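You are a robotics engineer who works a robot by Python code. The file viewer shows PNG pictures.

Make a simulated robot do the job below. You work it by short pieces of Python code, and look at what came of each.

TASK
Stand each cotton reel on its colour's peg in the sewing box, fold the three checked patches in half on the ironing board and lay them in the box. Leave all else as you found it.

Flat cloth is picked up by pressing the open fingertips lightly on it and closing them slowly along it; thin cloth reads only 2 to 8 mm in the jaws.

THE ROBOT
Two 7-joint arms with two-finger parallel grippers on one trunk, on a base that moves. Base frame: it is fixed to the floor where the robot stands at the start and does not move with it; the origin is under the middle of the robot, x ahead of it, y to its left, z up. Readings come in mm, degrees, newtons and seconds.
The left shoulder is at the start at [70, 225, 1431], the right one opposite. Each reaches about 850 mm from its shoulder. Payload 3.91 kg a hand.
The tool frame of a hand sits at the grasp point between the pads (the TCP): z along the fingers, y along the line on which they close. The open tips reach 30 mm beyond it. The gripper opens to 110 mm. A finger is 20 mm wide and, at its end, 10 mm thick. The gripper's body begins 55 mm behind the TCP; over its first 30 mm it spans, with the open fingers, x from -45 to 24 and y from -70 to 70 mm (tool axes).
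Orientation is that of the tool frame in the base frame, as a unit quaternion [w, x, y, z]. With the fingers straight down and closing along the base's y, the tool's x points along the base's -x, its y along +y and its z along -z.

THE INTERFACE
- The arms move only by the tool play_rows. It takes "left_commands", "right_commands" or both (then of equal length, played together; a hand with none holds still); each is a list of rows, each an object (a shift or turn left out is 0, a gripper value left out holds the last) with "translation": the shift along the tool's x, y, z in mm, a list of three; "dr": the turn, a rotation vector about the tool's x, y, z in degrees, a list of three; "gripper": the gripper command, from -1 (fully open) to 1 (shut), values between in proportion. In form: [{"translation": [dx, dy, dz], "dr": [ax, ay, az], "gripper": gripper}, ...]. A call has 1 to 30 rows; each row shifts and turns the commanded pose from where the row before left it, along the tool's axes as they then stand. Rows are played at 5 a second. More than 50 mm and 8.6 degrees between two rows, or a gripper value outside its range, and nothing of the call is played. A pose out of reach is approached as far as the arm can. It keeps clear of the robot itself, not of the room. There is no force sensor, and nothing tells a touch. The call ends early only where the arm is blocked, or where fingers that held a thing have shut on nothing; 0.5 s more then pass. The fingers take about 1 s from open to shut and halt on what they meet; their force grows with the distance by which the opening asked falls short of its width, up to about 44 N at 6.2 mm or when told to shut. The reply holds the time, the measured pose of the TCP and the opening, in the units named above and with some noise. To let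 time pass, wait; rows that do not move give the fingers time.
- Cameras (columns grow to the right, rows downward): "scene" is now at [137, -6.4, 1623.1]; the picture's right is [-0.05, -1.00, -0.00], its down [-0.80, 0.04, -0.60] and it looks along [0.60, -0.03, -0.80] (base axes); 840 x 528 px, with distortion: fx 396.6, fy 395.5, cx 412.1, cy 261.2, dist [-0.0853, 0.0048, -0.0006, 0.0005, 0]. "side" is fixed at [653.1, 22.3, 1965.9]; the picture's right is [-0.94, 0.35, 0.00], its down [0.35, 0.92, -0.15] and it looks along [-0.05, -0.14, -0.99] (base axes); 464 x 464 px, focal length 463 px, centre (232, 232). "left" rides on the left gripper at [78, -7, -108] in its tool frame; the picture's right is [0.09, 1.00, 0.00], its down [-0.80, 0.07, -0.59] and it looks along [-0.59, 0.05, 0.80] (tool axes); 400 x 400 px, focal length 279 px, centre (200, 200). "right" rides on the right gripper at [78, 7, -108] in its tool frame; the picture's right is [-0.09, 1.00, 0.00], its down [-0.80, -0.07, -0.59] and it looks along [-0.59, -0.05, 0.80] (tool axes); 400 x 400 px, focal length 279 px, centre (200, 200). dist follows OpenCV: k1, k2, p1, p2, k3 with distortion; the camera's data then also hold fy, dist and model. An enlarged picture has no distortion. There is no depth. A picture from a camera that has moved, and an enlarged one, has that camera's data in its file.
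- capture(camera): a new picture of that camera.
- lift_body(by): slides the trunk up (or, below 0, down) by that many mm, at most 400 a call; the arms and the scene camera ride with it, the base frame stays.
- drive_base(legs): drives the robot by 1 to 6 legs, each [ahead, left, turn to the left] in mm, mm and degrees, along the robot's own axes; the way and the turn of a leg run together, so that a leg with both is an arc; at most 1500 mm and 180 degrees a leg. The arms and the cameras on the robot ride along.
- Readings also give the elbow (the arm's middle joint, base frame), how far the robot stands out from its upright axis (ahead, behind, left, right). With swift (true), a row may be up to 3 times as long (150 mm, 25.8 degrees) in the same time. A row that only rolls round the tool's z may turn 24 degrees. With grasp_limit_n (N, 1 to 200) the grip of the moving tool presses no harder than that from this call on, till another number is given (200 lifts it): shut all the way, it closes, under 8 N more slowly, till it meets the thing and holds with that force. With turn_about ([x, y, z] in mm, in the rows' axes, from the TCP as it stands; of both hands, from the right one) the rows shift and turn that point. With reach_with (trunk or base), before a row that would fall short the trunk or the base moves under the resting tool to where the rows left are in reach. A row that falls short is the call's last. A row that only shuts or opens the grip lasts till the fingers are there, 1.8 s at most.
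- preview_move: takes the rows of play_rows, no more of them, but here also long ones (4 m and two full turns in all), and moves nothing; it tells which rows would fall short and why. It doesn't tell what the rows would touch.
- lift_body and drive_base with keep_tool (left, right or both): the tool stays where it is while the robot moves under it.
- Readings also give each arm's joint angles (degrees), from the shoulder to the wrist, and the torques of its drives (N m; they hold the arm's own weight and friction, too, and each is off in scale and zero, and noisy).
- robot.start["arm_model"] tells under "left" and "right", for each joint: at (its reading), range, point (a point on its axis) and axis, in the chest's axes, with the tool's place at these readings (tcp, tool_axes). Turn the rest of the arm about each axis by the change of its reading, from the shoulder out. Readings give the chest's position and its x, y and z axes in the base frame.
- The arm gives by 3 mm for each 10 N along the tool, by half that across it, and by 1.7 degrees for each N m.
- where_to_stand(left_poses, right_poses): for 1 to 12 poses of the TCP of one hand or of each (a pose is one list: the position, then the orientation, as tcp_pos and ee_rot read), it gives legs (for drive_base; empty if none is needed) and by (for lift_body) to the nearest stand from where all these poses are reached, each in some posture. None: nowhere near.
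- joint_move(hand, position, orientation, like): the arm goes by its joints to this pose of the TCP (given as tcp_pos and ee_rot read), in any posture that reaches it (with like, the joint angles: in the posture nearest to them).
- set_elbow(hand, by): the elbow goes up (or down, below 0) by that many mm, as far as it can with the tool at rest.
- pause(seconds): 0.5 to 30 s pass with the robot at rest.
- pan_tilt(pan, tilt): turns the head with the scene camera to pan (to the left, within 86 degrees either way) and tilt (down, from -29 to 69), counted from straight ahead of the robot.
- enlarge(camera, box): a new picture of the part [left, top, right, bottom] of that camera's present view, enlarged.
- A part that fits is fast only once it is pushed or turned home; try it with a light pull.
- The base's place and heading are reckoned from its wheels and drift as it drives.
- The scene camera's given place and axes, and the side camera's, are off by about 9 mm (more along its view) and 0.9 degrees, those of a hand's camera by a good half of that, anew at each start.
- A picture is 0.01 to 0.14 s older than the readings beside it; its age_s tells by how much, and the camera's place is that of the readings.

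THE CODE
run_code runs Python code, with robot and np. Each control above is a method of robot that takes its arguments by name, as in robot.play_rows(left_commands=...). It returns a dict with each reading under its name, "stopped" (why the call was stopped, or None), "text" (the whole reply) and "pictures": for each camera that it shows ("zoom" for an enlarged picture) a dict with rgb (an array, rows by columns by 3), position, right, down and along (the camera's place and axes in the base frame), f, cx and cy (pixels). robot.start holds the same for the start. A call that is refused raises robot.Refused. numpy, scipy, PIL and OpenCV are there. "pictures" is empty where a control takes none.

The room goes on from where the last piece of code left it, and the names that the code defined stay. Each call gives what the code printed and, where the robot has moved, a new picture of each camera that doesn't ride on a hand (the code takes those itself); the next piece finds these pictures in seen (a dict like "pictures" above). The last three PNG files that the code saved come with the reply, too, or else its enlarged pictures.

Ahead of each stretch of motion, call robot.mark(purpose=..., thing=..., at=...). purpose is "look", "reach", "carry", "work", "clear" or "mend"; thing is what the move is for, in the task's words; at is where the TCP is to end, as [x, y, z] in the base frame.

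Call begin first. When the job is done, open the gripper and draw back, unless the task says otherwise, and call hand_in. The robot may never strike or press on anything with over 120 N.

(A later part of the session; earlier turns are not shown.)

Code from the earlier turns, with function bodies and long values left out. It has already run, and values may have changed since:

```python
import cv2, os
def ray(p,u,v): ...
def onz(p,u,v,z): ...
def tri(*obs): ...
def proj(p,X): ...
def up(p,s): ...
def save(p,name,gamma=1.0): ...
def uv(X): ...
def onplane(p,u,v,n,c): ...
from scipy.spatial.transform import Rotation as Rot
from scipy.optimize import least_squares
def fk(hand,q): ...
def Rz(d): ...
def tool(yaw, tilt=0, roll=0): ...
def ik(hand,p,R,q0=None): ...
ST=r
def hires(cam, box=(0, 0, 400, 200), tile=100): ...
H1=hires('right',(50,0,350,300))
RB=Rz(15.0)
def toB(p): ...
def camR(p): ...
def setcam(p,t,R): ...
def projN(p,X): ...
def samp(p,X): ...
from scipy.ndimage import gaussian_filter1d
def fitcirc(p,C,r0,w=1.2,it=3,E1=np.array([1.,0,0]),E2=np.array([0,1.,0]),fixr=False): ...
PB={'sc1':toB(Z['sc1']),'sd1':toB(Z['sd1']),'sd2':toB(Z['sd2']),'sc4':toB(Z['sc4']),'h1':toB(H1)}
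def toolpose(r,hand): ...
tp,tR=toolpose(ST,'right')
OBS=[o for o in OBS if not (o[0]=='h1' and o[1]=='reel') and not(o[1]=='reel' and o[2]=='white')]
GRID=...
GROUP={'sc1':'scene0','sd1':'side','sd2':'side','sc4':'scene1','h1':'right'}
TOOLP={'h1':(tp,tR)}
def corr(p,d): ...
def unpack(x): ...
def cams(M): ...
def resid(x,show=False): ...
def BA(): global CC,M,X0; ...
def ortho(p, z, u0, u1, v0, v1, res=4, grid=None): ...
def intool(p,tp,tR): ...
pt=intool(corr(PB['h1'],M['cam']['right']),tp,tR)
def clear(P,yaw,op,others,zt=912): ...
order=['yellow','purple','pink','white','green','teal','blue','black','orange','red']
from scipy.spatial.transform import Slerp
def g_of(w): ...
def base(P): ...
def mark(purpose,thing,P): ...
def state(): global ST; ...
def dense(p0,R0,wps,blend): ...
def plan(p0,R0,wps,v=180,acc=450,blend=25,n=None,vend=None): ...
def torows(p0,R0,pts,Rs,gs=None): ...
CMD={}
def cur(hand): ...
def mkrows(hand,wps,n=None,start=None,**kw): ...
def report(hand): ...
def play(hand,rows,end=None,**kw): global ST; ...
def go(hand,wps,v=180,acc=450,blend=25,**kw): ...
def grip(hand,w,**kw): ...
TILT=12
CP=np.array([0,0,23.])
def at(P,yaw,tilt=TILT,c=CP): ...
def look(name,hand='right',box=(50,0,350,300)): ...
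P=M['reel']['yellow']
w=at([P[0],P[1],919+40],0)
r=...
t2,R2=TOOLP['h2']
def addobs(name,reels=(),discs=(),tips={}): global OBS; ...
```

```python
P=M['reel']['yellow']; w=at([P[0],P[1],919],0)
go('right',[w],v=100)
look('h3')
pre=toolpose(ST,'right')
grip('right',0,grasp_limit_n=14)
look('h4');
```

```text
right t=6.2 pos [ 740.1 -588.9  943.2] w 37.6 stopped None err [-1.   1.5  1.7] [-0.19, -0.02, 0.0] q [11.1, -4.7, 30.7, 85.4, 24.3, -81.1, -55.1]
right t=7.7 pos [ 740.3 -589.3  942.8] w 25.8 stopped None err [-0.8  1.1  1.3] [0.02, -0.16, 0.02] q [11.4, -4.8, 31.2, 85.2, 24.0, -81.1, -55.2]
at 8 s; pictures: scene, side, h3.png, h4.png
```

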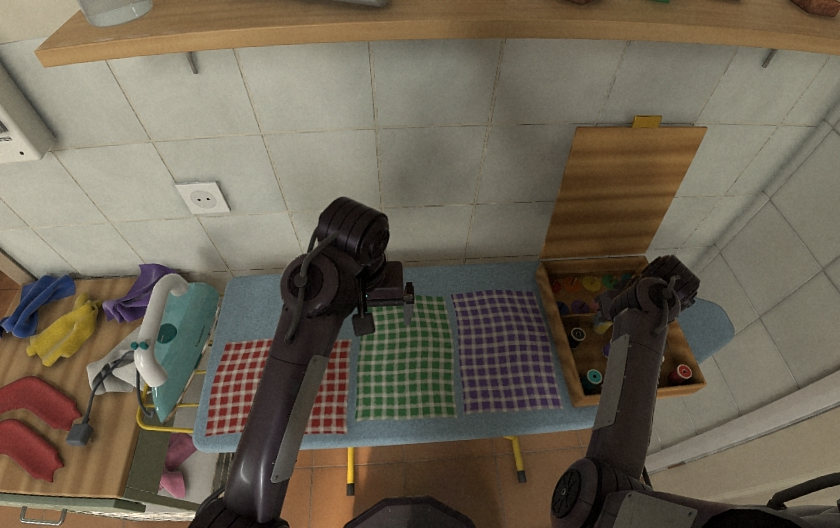

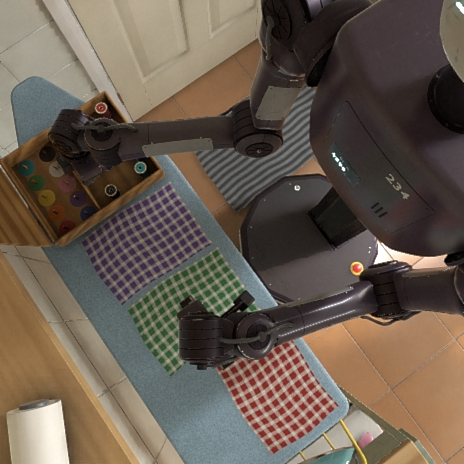

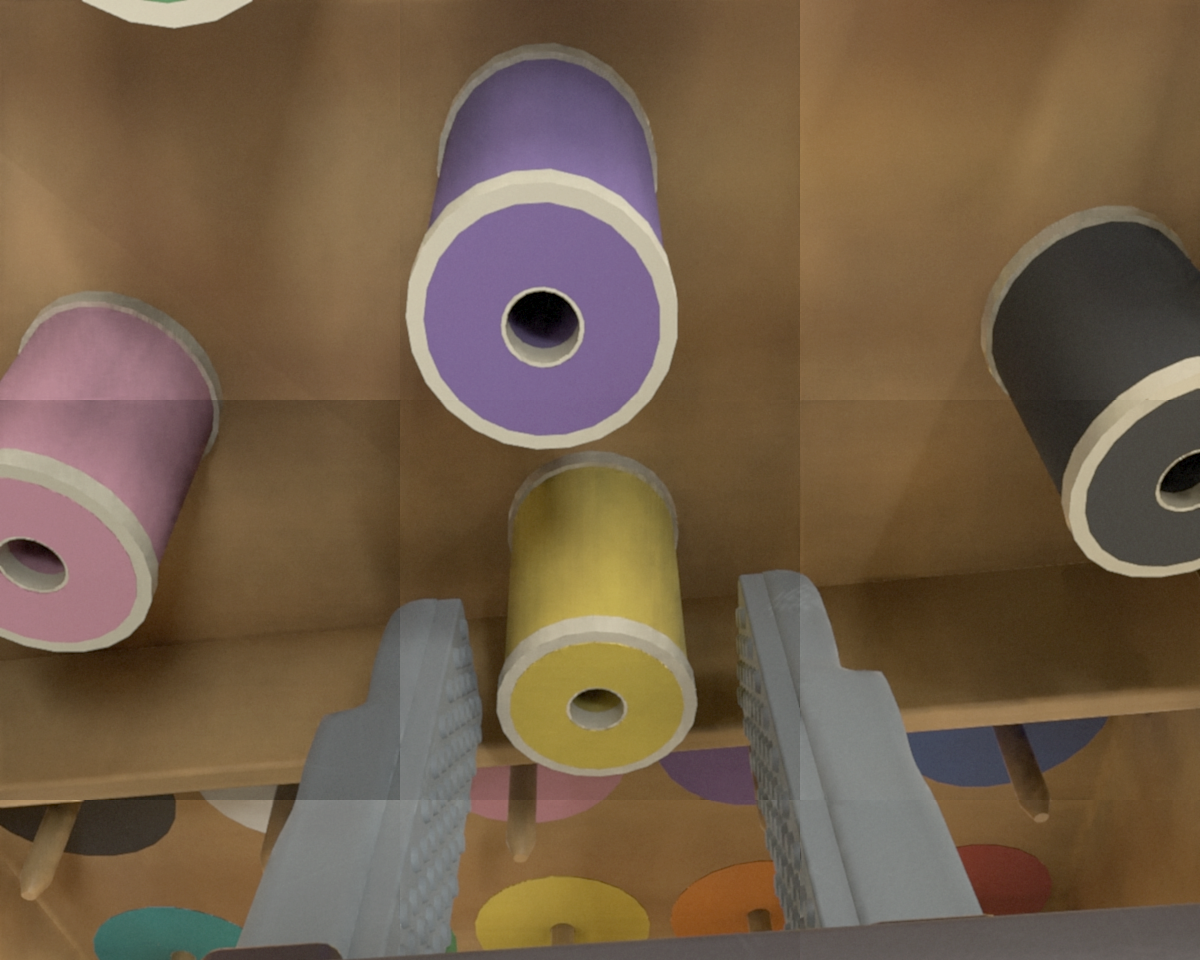

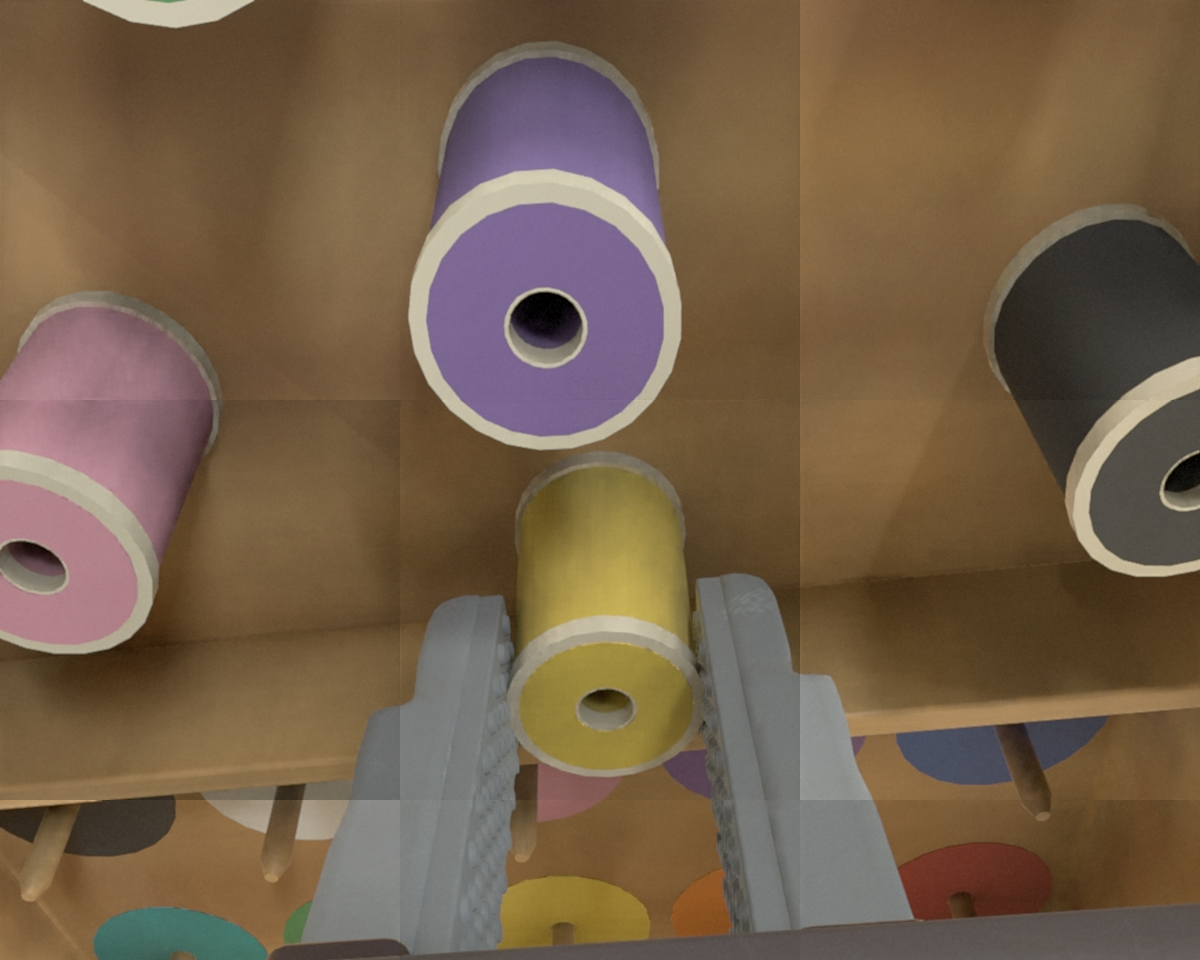

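```python
addobs('h3',['yellow','purple','pink'],['yellow'],{'pink':(521,859),'blue':(1040,817),'black':(29,896)})
BA()
def fitarc(p,C,r,a0,span=60,w=2.0,it=4):
    # bottom rim: outermost strong edge, on the side that faces the camera
    C=np.array(C,float); an=np.radians(a0+np.linspace(-span,span,41)); D=np.c_[np.cos(an),np.sin(an),0*an]
    for i in range(it):
        rr=np.linspace(r-w,r+w,61); I=np.nan_to_num(samp(p,C+rr[None,:,None]*D[:,None,:]))
        G=np.linalg.norm(gaussian_filter1d(I,2,axis=1,order=1,mode='nearest'),axis=2)
        j=G.argmax(1); Pn=D[:,:2]*rr[j][:,None]
        s=least_squares(lambda x:np.linalg.norm(Pn-x,axis=1)-r,[0,0],loss='cauchy',f_scale=0.12); C[:2]+=s.x; w=max(0.7,w*.7)
    return C,float((np.abs(s.fun)<0.3).mean())
def drawcirc(I,p,C,r,col):
    an=np.linspace(0,2*np.pi,48,endpoint=False)
    for q in projN(p,np.array(C)+r*np.c_[np.cos(an),np.sin(an),0*an]): cv2.circle(I,(int(q[0]),int(q[1])),1,col,-1)
def inhand(name,k,top):
    p=corr(PB[name],M['cam']['right'])
    f=fitcirc(p,top,13.6 if k=='white' else 11.8,w=1.2,it=4); T=f[0]
    d=p['position']-T; a0=np.degrees(np.arctan2(d[1],d[0]))
    B,qb=fitarc(p,T-[0,0,42],13.6,a0,w=1.2)
    print('top',T,'r',round(f[1],2),round(f[2],2),'bottom',B,round(qb,2),'lean',(B-T)[:2]); return p,T,B
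for n in ('h3','h4'): p,T,B=inhand(n,'yellow',M['reel']['yellow'])
tp4,tR4=TOOLP['h4']; HELD=tR4.T@(T-tp4); print(HELD)
def holdpose(peg,zb,yaw):
    R=tool(yaw,TILT); return np.array([peg[0],peg[1],zb+42])-R@HELD,R
peg=M['disc']['yellow']; p0,R0=cur('right')
mark('carry','yellow cotton reel',holdpose(peg,885,0)[0])
go('right',[(p0+[0,0,58],R0),holdpose(peg,943,0),holdpose(peg,914,0)],blend=[22,18])
look('h5')
tp5,tR5=TOOLP['h5']; p,T,B=inhand('h5','yellow',tp5+tR5@HELD); print('peg',peg)
I=(255*(p['rgb']/255)**.7).astype(np.uint8); drawcirc(I,p,T,11.8,(255,0,0)); drawcirc(I,p,B,13.6,(255,0,0))
for k in GRID: drawcirc(I,p,M['disc'][k],20.4,(0,255,255))
save(I,'h5.png')
```

```text
reel yellow [0.1 0.1 0. ] 11.82 0.99
reel purple [0. 0. 0.] 11.79 1.0
reel pink [-0.  -0.1  0. ] 11.92 0.59
disc yellow [ 0.3 -0.   0. ] 20.53 0.64
tip pink [ 1.  -0.1  0. ]
tip blue [0.4 0.1 0. ]
tip black [ 0.8 -0.5  0. ]
h1 disc black [1.9 1.1]
rms 0.44488226616548115 grid [795.86, -516.55, 0.63, 60.12, 45.96, 884.75, 910.07] fw 0.9402585129713467 sd [0.7 0.8 0.9 0.9 0.5 1.1]
scene0 [0.09, 2.31, 12.64, -0.22, 0.02, -0.29]
side [0.75, -0.09, -7.68, -0.14, -0.09, -0.27]
scene1 [-0.38, 1.95, 11.83, -0.24, 0.14, -0.14]
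right [-1.31, 1.61, -2.22, -0.24, 0.03, 0.29]
{'red': [626.4, -702.6, 926.6], 'white': [660.2, -660.7, 926.6], 'green': [651.2, -616.7, 926.6], 'blue': [617.7, -564.5, 926.6], 'teal': [631.5, -525.3, 926.6], 'purple': [692.8, -590.9, 926.6], 'pink': [715.3, -654.5, 926.6], 'orange': [749.3, -706.2, 926.6], 'yellow': [745.8, -590.3, 926.6], 'black': [717.4, -520.0, 926.6]}
top [ 745.8 -590.3  926.6] r 11.8 0.99 bottom [ 745.9 -590.2  884.6] 0.98 lean [0.1 0.1]
top [ 746.1 -589.4  926.6] r 11.82 0.98 bottom [ 746.2 -589.4  884.6] 1.0 lean [0.2 0.1]
[-2.2 -0.2 17.1]
right t=9.5 pos [ 850.8 -606.8  974. ] w 25.8 stopped None err [-0.4  0.9  1.8] [0.15, -0.06, 0.04] q [30.5, 4.4, 26.4, 61.3, 21.7, -78.8, -47.8]
top [ 856.5 -606.8  957.8] r 11.77 0.99 bottom [ 856.6 -606.7  915.8] 1.0 lean [0.1 0.1]
peg [ 857.  -607.8  884.7]
at 10 s; pictures: scene, side, h5.png
```

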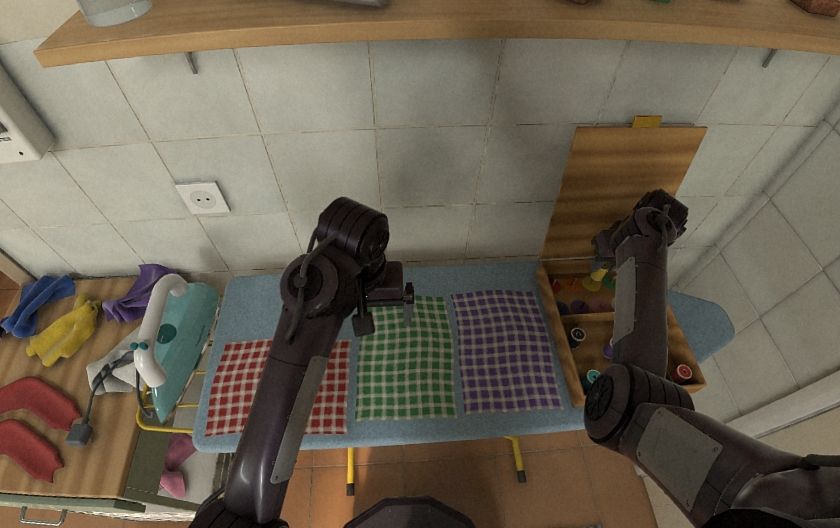

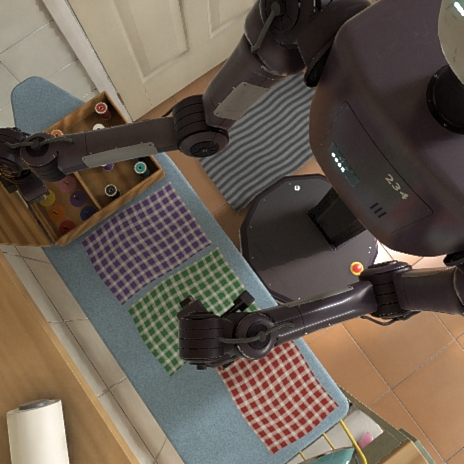

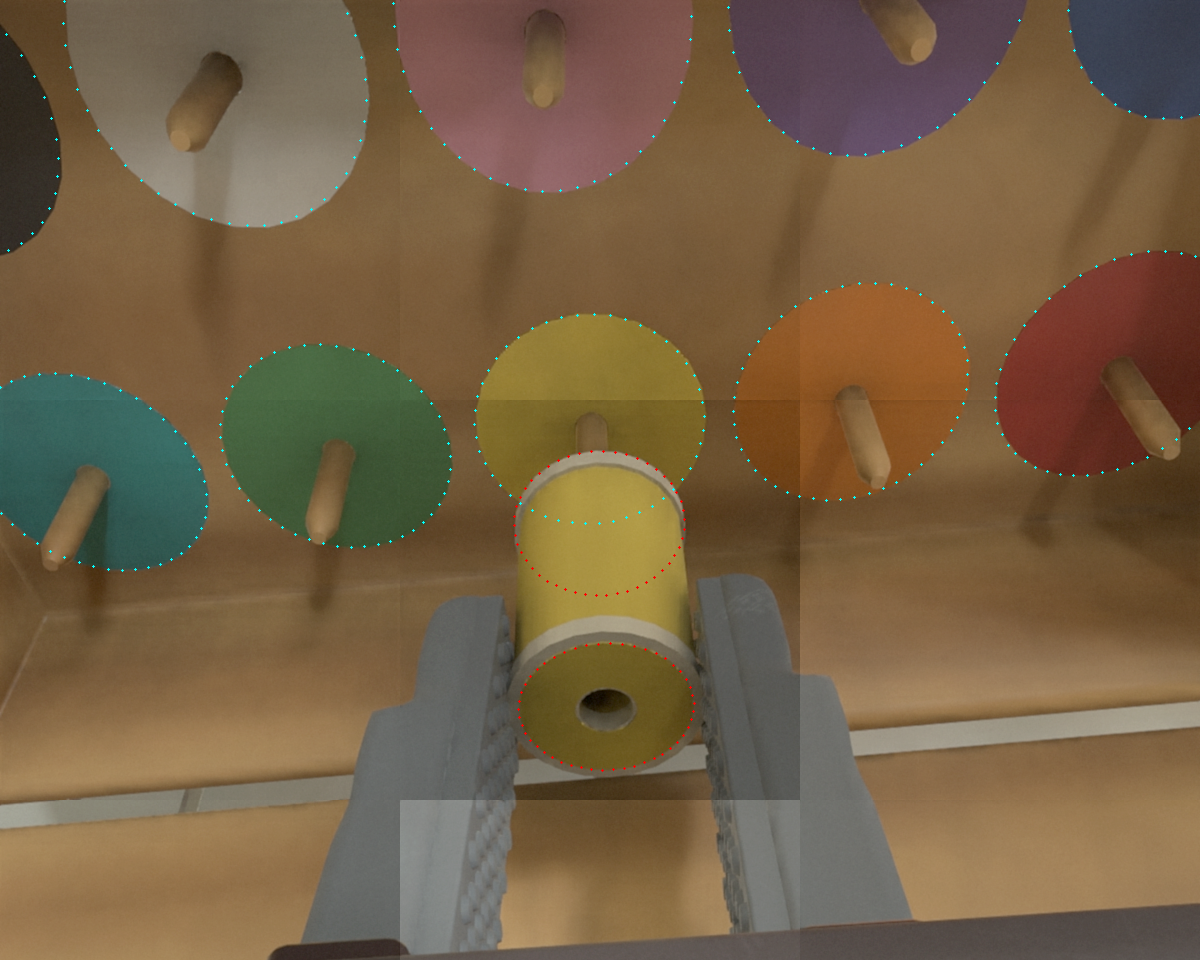

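```python
addobs('h5',[],['yellow','green','orange','teal','red','white','pink'],{'white':(181,140),'pink':(542,96),'purple':(919,48),'green':(318,537),'orange':(879,481),'teal':(52,563),'red':(1172,452)})
BA()
def pegerr(name,B,ks):
    p=corr(PB[name],M['cam']['right']); D=[]
    for k in ks:
        f=fitcirc(p,M['disc'][k],20.4,w=1.5,it=4,fixr=True)
        if f is not None and f[2]>0.45: D.append(f[0]-M['disc'][k])
    print('discs',len(D),np.round(D,1).tolist())
    return np.median(D,0) if D else np.zeros(3)
p,T,B=inhand('h5','yellow',tp5+tR5@HELD)
d=pegerr('h5',B,['yellow','green','orange']); peg=M['disc']['yellow']+d
e=peg-B; print('to go',e)
p0,R0=cur('right')
go('right',[(p0+[e[0],e[1],-3],R0),(p0+[e[0],e[1],e[2]+0.7],R0)],v=35,blend=2)
look('h6'); tp6,tR6=TOOLP['h6']; p,T,B=inhand('h6','yellow',tp6+tR6@HELD)
```

```text
disc yellow [0.  0.3 0. ] 20.45 0.87
disc green [0.  0.3 0. ] 20.41 0.98
disc orange [0.1 0.3 0. ] 20.42 0.97
disc teal [0.  0.4 0. ] 20.43 0.72
disc red [-0.   0.4  0. ] 20.52 0.68
disc white [0.3 0.3 0. ] 20.4 0.64
disc pink [0.2 0.2 0. ] 20.4 0.56
tip white [0.2 0.3 0. ]
tip pink [0.2 0.  0. ]
tip purple [-0. -0.  0.]
tip green [0.  0.1 0. ]
tip orange [0.  0.4 0. ]
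tip teal [-0.1  0.5  0. ]
tip red [0.1 0.5 0. ]
h1 disc black [1.8 1.3]
rms 0.44060990113836035 grid [795.81, -516.49, 0.71, 60.03, 46.0, 884.6, 909.93] fw 0.9401183617488501 sd [0.7 0.7 0.8 0.7 0.4 0.9]
scene0 [-0.13, 2.21, 12.42, -0.25, 0.04, -0.35]
side [1.65, 1.09, -7.33, -0.06, -0.12, -0.33]
scene1 [-0.75, 1.91, 11.82, -0.28, 0.15, -0.2]
right [-1.18, 1.79, -2.26, -0.18, -0.01, 0.22]
{'red': [626.5, -702.8, 926.6], 'white': [660.2, -660.8, 926.6], 'green': [651.2, -616.8, 926.6], 'blue': [617.7, -564.6, 926.6], 'teal': [631.5, -525.4, 926.6], 'purple': [692.8, -590.9, 926.6], 'pink': [715.4, -654.6, 926.6], 'orange': [749.4, -706.3, 926.6], 'yellow': [745.8, -590.3, 926.6], 'black': [717.3, -520.0, 926.6]}
top [ 856.6 -606.8  957.8] r 11.77 0.99 bottom [ 856.6 -606.8  915.8] 1.0 lean [0. 0.]
discs 3 [[0.0, 0.2, 0.0], [0.0, 0.2, 0.0], [0.1, 0.2, 0.0]]
to go [  0.4  -0.8 -31.2]
right t=10.9 pos [ 851.5 -608.1  943. ] w 25.8 stopped None err [-0.2  0.3  1.3] [0.15, -0.06, 0.04] q [31.5, 4.3, 28.9, 55.3, 19.4, -73.3, -47.4]
top [ 857.4 -608.1  926.8] r 11.79 1.0 bottom [ 857.4 -608.1  884.8] 1.0 lean [0.1 0.1]
at 11 s; pictures: scene, side, h6.png
```

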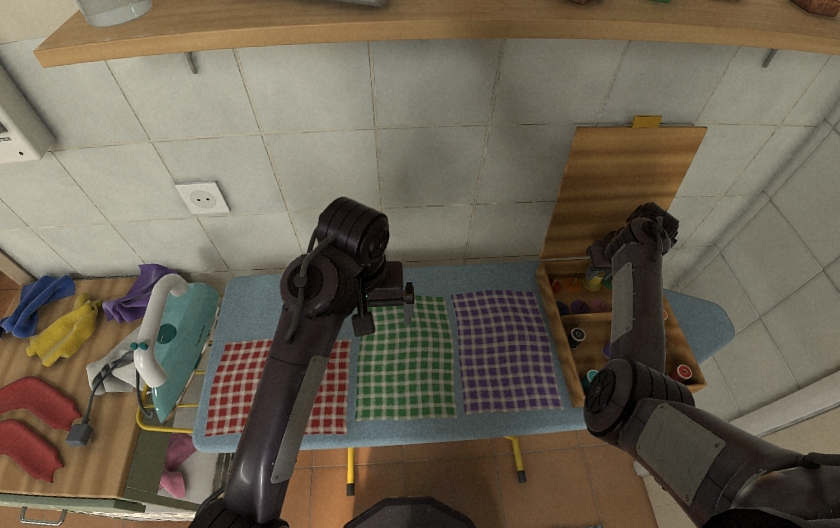

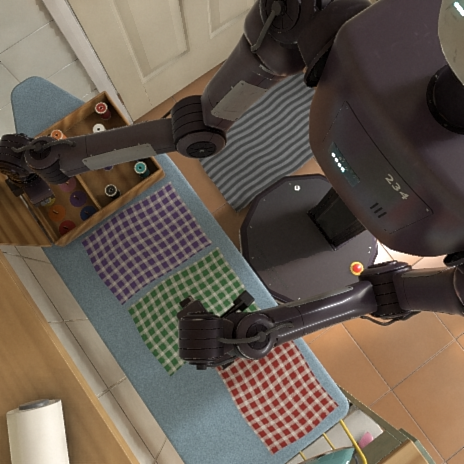

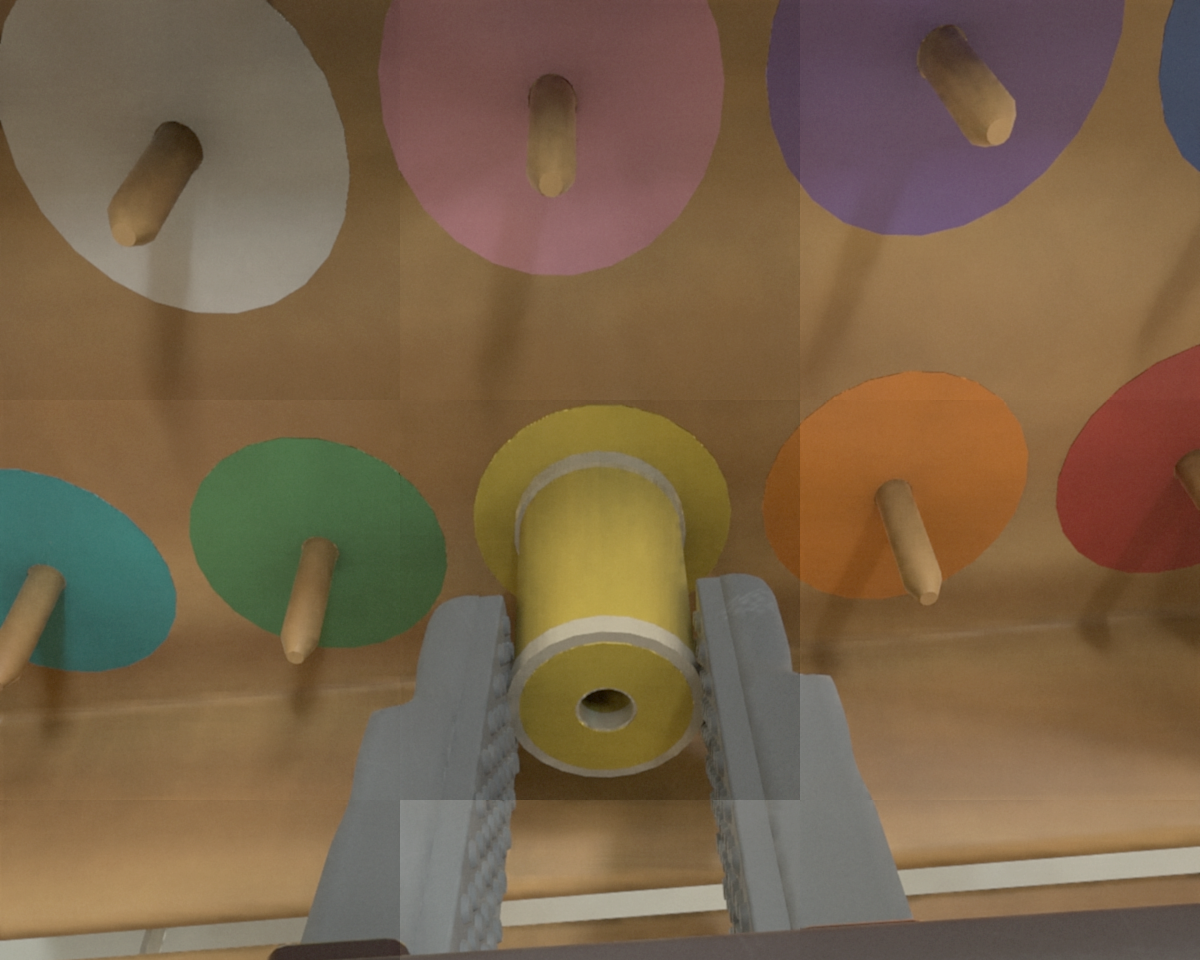

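```python
CMD['right']=(CMD['right'][0]+np.array([-0.5,0.6,1.4]),CMD['right'][1])
NI=[6]
def nlook(box=(50,0,350,300)):
    NI[0]+=1; n='t%d'%NI[0]; H=hires('right',box); H['rgb']=H['rgb'][:960]; TMP[n]=toB(H); save(H,n+'.png',0.7); return corr(TMP[n],M['cam']['right'])
TMP={}
def meas(p,k,top):
    f=fitcirc(p,top,13.6 if k=='white' else 11.8,w=1.5,it=5); T=f[0]
    d=p['position']-T; a0=np.degrees(np.arctan2(d[1],d[0]))
    B,qb=fitarc(p,T-[0,0,42],13.6,a0,w=1.2)
    print(' ',k,'top',T,'r',round(f[1],2),round(f[2],2),'bottom',B,round(qb,2),'lean',(B-T)[:2]); return T,B,min(f[2],qb)
def discerr(p,ks):
    D=[]
    for k in ks:
        f=fitcirc(p,M['disc'][k],20.4,w=1.5,it=4,fixr=True)
        if f is not None and f[2]>0.5: D.append(f[0]-M['disc'][k])
    print('  discs',np.round(np.array(D)[:,:2],1).tolist() if D else None)
    return np.median(D,0) if D else np.zeros(3)
def release(k,w=35):
    mark('clear',k+' cotton reel',cur('right')[0]+[0,0,34])
    grip('right',w)
def reach(k,yaw,depth=14,w=36,stop=None,off=(0,0),first_up=36):
    P=M['reel'][k]+[off[0],off[1],0]; p0,R0=cur('right'); zc=P[2]-depth+7
    G=at([P[0],P[1],zc],yaw); mark('reach',k+' cotton reel',G[0])
    hi=at([P[0],P[1],957],yaw)
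    end=G if stop is None else at([P[0],P[1],stop+7],yaw)
    go('right',[(np.r_[p0[:2],hi[0][2]],R0),(*hi,w),end],blend=[14,12]); return G
def take(k):
    global HELD
    grip('right',0,grasp_limit_n=14); assert 23<ST['right_width']<29
    p=nlook(); T,B,q=meas(p,k,M['reel'][k]); tp,tR=toolpose(ST,'right'); HELD=tR.T@(T-tp); print('  held',HELD); assert q>0.5
def carry(k,yaw):
    peg=M['disc'][k]; p0,R0=cur('right')
    mark('carry',k+' cotton reel',holdpose(peg,885,yaw)[0])
    go('right',[(p0+[0,0,58],R0),holdpose(peg,943,yaw),holdpose(peg,915,yaw)],blend=[18,16])
    p=nlook(); tp,tR=toolpose(ST,'right'); T,B,q=meas(p,k,tp+tR@HELD)
    near=sorted(GRID,key=lambda j:np.linalg.norm(M['disc'][j]-peg))[:5]
    e=peg+discerr(p,near)-B; print('  to go',e); assert q>0.5 and np.linalg.norm((B-T)[:2])<1.2 and np.linalg.norm(e[:2])<3
    return e
def insert(k,e,above=0.7):
    p0,R0=cur('right')
    go('right',[(p0+[e[0],e[1],-3],R0),(p0+[e[0],e[1],e[2]+above],R0)],v=40,blend=2)
    p=nlook(); tp,tR=toolpose(ST,'right'); T,B,q=meas(p,k,tp+tR@HELD); print('  off peg',B-M['disc'][k], 'slip',tR.T@(T-tp)-HELD)
    assert q>0.5 and np.linalg.norm((B-M['disc'][k])[:2])<1.8
release('yellow'); reach('purple',0); take('purple'); e=carry('purple',0); insert('purple',e)
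```

```text
right t=11.6 pos [ 850.8 -608.1  942.5] w 34.6 stopped None err [-0.4 -0.3 -0.6] [0.04, -0.05, -0.09] q [31.4, 4.3, 29.0, 55.3, 19.4, -73.3, -47.5]
right t=13.9 pos [ 687.1 -591.1  941.1] w 34.6 stopped None err [-0.9 -0.2 -1. ] [0.16, -0.06, -0.08] q [4.9, -9.3, 35.1, 94.4, 24.6, -82.4, -60.5]
right t=15.1 pos [ 687.4 -590.3  941.8] w 26.2 stopped None err [-0.6  0.6 -0.3] [-0.05, 0.19, 0.02] q [4.6, -8.8, 34.3, 94.5, 25.0, -82.6, -60.1]
  purple top [ 693.  -590.5  926.6] r 11.8 1.0 bottom [ 693.  -590.4  884.6] 1.0 lean [0.  0.1]
  held [-2.4 -0.2 16.1]
right t=17.0 pos [ 790.5 -561.6  971.6] w 26.2 stopped None err [-0.2  0.7 -0.6] [0.03, -0.05, 0.03] q [16.1, -1.3, 22.1, 81.4, 26.6, -83.8, -48.6]
  purple top [ 796.3 -561.8  956.4] r 11.82 1.0 bottom [ 796.3 -561.6  914.4] 1.0 lean [0.  0.1]
  discs [[-0.1, -0.0], [-0.1, -0.1], [-0.0, -0.0], [-0.3, 0.0]]
  to go [ -0.   -0.9 -29.8]
right t=18.1 pos [ 791.1 -562.6  942.8] w 26.2 stopped None err [ 0.4  0.6 -0.3] [0.04, -0.05, -0.09] q [17.0, -2.8, 25.1, 76.8, 24.5, -78.8, -49.0]
  purple top [ 797.  -562.9  927.6] r 11.82 1.0 bottom [ 798.6 -564.2  885.6] 0.56 lean [ 1.6 -1.3]
  off peg [ 2.2 -1.7  1. ] slip [-0.2 -0.1  0. ]
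Traceback (most recent call last):
  File "code19", line 45, in <module>
    release('yellow'); reach('purple',0); take('purple'); e=carry('purple',0); insert('purple',e)
                                                                               ~~~~~~^^^^^^^^^^^^
  File "code19", line 44, in insert
    assert q>0.5 and np.linalg.norm((B-M['disc'][k])[:2])<1.8
           ^^^^^^^^^^^^^^^^^^^^^^^^^^^^^^^^^^^^^^^^^^^^^^^^^^
AssertionError
at 18 s; pictures: scene, side, t7.png, t8.png, t9.png
```

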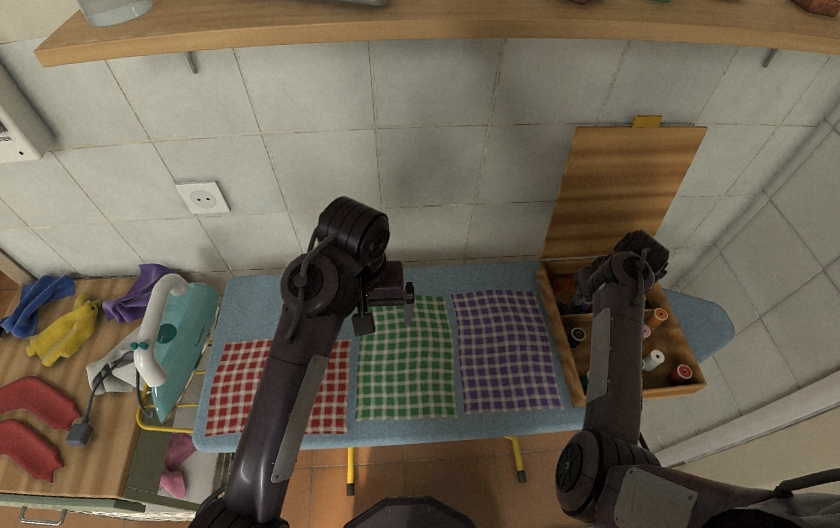

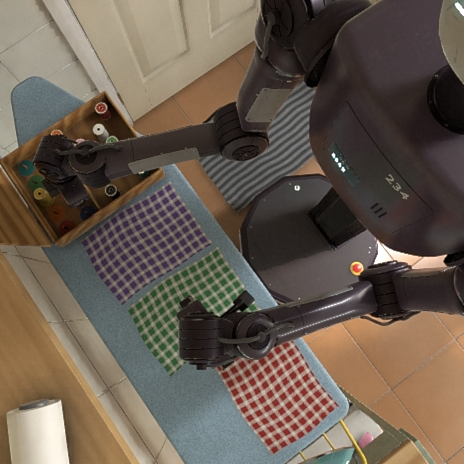

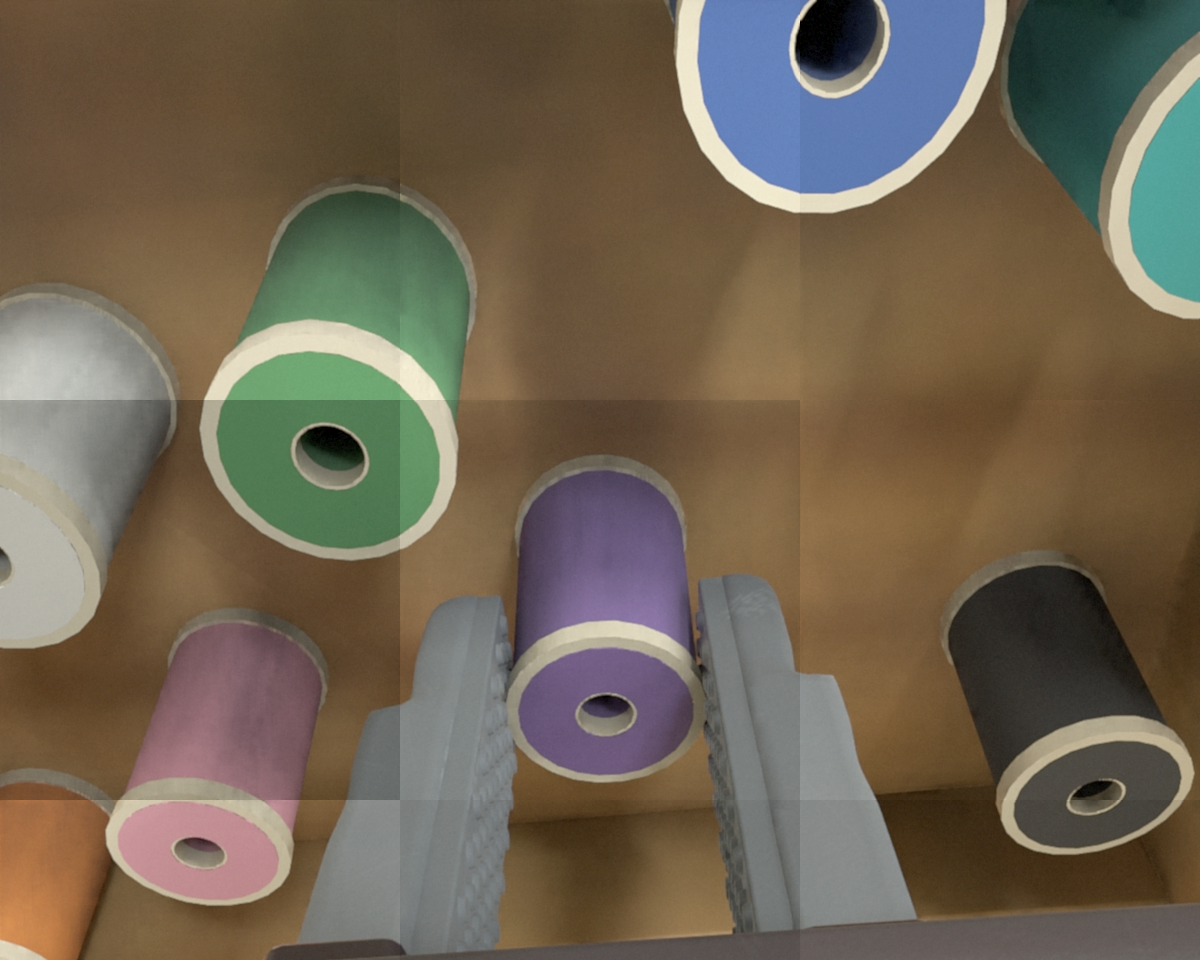

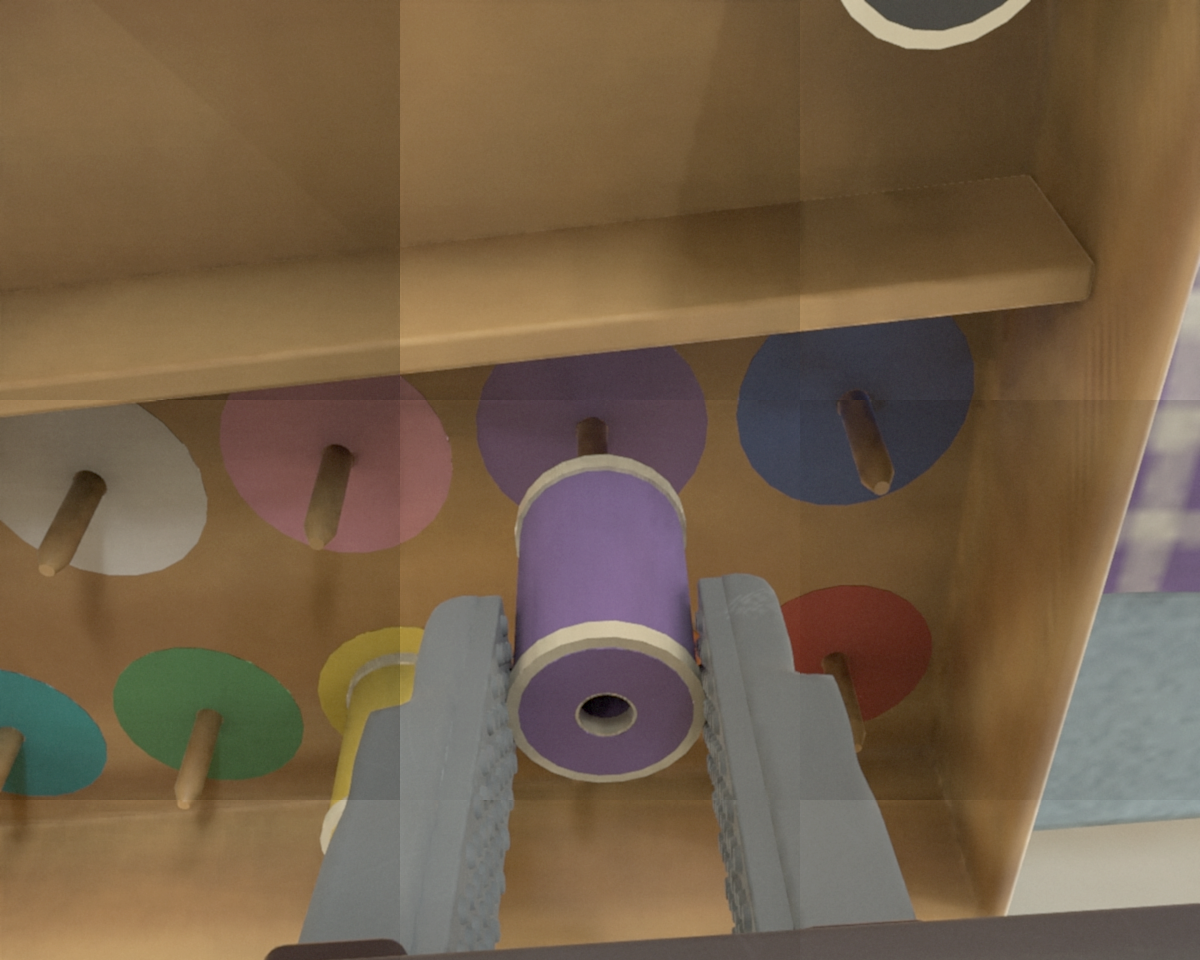

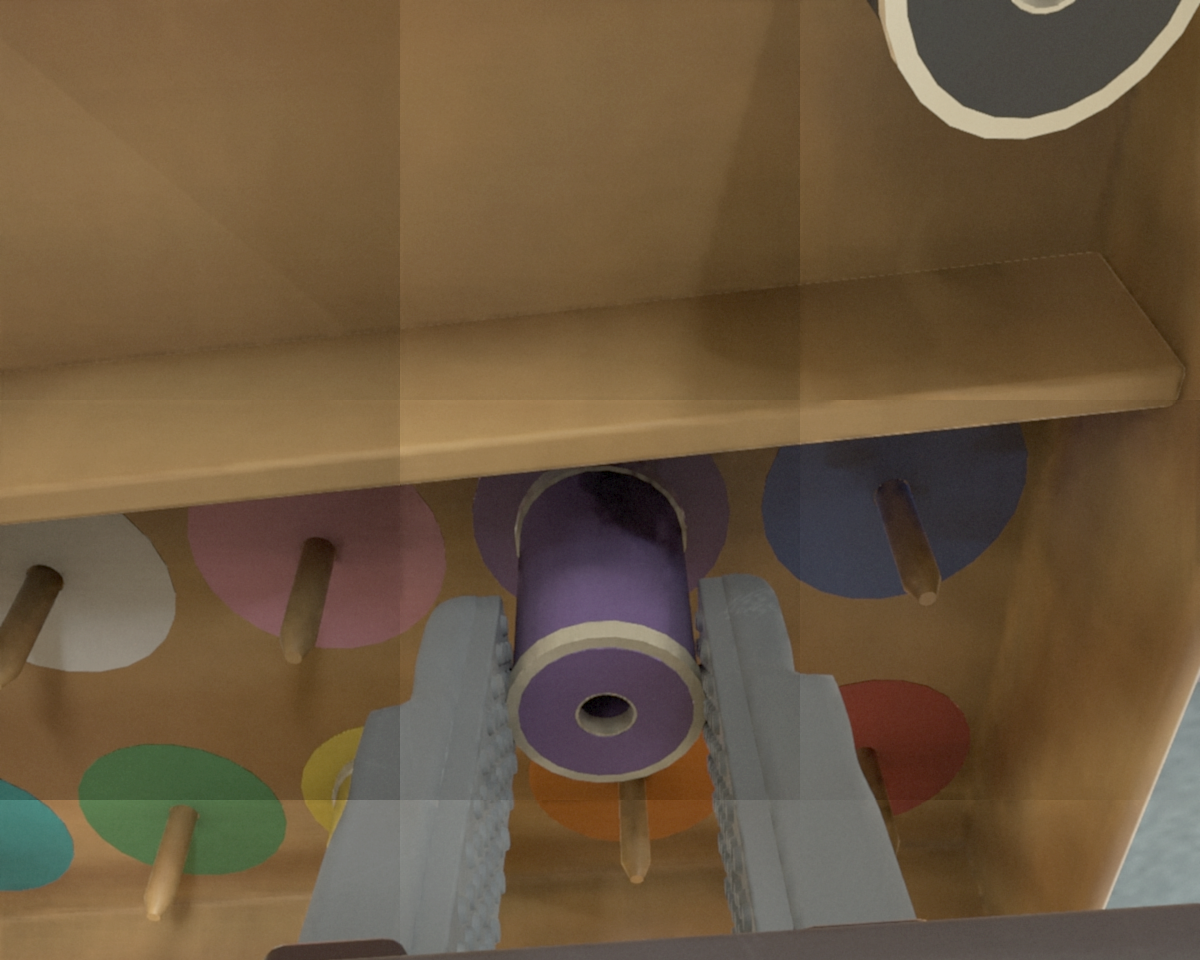

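```python
def insert(k,e,above=0.4):
    p0,R0=cur('right')
    go('right',[(p0+[e[0]-0.3,e[1],-3],R0),(p0+[e[0]-0.3,e[1],e[2]+above],R0)],v=40,blend=2)
    p=nlook(); tp,tR=toolpose(ST,'right'); T,B,q=meas(p,k,tp+tR@HELD); sl=tR.T@(T-tp)-HELD; print('  off peg',T-[0,0,42]-M['disc'][k], 'slip',sl)
    assert np.linalg.norm((T-M['disc'][k])[:2])<1.8 and np.linalg.norm(sl)<1
prev='purple'
for k in ('pink','white','green'):
    release(prev); reach(k,0,w=35); take(k); e=carry(k,0); insert(k,e); prev=k
```

```text
right t=18.8 pos [ 790.1 -562.5  942.5] w 35.3 stopped None err [-0.5  0.8 -0.6] [0.04, -0.05, -0.09] q [16.9, -2.9, 25.2, 76.9, 24.4, -78.9, -49.0]
right t=20.6 pos [ 710.6 -654.4  941.6] w 35.3 stopped None err [ 0.1  0.1 -0.5] [0.04, -0.05, -0.09] q [13.2, -2.2, 42.3, 83.5, 17.2, -82.4, -59.4]
right t=21.7 pos [ 710.3 -654.3  942.2] w 26.2 stopped None err [-0.2  0.2  0.1] [0.17, 0.05, -0.07] q [13.2, -2.0, 42.1, 83.4, 17.3, -82.7, -59.2]
  pink top [ 715.1 -654.4  926.6] r 11.81 1.0 bottom [ 715.2 -654.3  884.6] 0.95 lean [0.  0.1]
  held [-1.4 -0.1 16.3]
right t=23.5 pos [ 792.2 -607.6  972.2] w 26.2 stopped None err [ 0.1  0.7 -0.4] [0.3, 0.03, -0.18] q [20.2, 1.2, 28.5, 76.4, 24.0, -83.6, -52.2]
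  pink top [ 797.2 -607.6  956.6] r 11.81 1.0 bottom [ 797.1 -607.5  914.6] 1.0 lean [-0.1  0.1]
  discs [[0.2, 0.1], [0.1, 0.0], [0.4, -0.0], [0.3, 0.2]]
  to go [  0.1  -0.9 -30. ]
right t=24.7 pos [ 792.2 -609.   942.6] w 26.2 stopped None err [ 0.2  0.4 -0.5] [-0.22, -0.24, -0.0] q [20.7, 0.1, 31.2, 71.9, 21.8, -78.2, -52.6]
  pink top [ 797.2 -609.   927. ] r 11.82 0.99 bottom [ 798.4 -609.9  885. ] 0.51 lean [ 1.3 -0.9]
  off peg [ 0.2 -0.5  0.4] slip [-0.1  0.1  0. ]
right t=25.5 pos [ 792.3 -609.   942.4] w 35.3 stopped None err [ 0.3  0.3 -0.7] [-0.1, -0.14, 0.01] q [20.8, 0.2, 31.2, 71.7, 21.8, -78.2, -52.5]
right t=27.6 pos [ 654.8 -660.1  942.1] w 35.3 stopped None err [-0.7  0.8  0. ] [-0.1, -0.14, 0.01] q [8.3, -6.7, 48.4, 92.2, 15.7, -84.2, -64.5]
right t=28.7 pos [ 655.2 -660.1  941.5] w 26.2 stopped None err [-0.3  0.8 -0.6] [0.05, 0.07, 0.03] q [8.4, -6.4, 48.2, 91.8, 15.8, -84.4, -64.4]
  white top [ 660.3 -660.1  926.6] r 13.48 0.92 bottom [ 660.5 -660.1  884.6] 0.95 lean [0.1 0. ]
  held [-2.  -0.1 15.7]
right t=30.8 pos [ 792.1 -653.8  971.8] w 26.2 stopped None err [-0.3  0.6 -0.1] [0.17, 0.05, -0.07] q [23.4, 5.1, 34.0, 70.8, 17.1, -82.8, -51.4]
  white top [ 797.2 -653.9  956.9] r 13.46 0.9 bottom [ 797.2 -653.8  914.9] 0.98 lean [0.  0.1]
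  discs [[0.1, -0.1], [0.1, -0.0], [0.1, -0.1], [-0.1, 0.0]]
  to go [  0.4  -0.8 -30.3]
right t=32.4 pos [ 791.5 -654.9  941.5] w 26.2 stopped None err [-1.   0.3 -0.6] [0.05, 0.07, 0.03] q [24.8, 4.2, 36.5, 65.5, 19.5, -77.5, -55.6]
  white top [ 796.8 -654.9  926.6] r 13.49 0.88 bottom [ 795.7 -655.8  884.6] 0.66 lean [-1.1 -0.8]
  off peg [-0.8 -0.4 -0. ] slip [-0.1  0.   0. ]
right t=33.4 pos [ 791.7 -654.9  941.2] w 35.3 stopped None err [-0.8  0.2 -0.9] [0.19, 0.16, -0.07] q [24.9, 4.3, 36.5, 65.3, 19.5, -77.5, -55.6]
right t=36.5 pos [ 647.1 -617.2  941.3] w 35.3 stopped None err [ 0.6 -0.5 -0.8] [0.04, -0.05, -0.09] q [1.8, -10.7, 45.4, 98.8, 0.0, -83.9, -46.5]
right t=38.2 pos [ 646.7 -616.3  941.2] w 25.8 stopped None err [ 0.3  0.5 -0.9] [-0.19, -0.02, 0.0] q [1.4, -10.8, 45.1, 99.0, 0.1, -83.7, -46.3]
  green top [ 651.6 -616.4  926.6] r 11.8 1.0 bottom [ 651.5 -616.5  884.6] 0.88 lean [-0.2 -0.1]
  held [-1.8 -0.  15.3]
right t=41.2 pos [ 852.5 -653.3  971.5] w 25.8 stopped None err [-0.2  0.4 -0.1] [-0.19, -0.02, 0.0] q [32.1, 11.2, 29.2, 55.0, 3.1, -77.5, -34.3]
  green top [ 857.5 -653.4  956.9] r 11.78 1.0 bottom [ 857.2 -653.5  914.9] 1.0 lean [-0.3 -0.1]
  discs [[-0.0, 0.2], [0.0, 0.2], [0.0, 0.2]]
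  to go [  0.4  -0.  -30.3]
right t=42.4 pos [ 852.5 -653.2  941.2] w 25.8 stopped None err [-0.2  0.5 -0.6] [-0.19, -0.02, 0.0] q [33.0, 11.8, 29.7, 48.4, 2.5, -72.1, -34.2]
  green top [ 857.5 -653.3  926.6] r 11.77 1.0 bottom [ 857.4 -653.5  884.6] 1.0 lean [-0.1 -0.1]
  off peg [-0.1  0.4 -0. ] slip [-0.1 -0.1  0. ]
at 42 s; pictures: scene, side, t16.png, t17.png, t18.png
```

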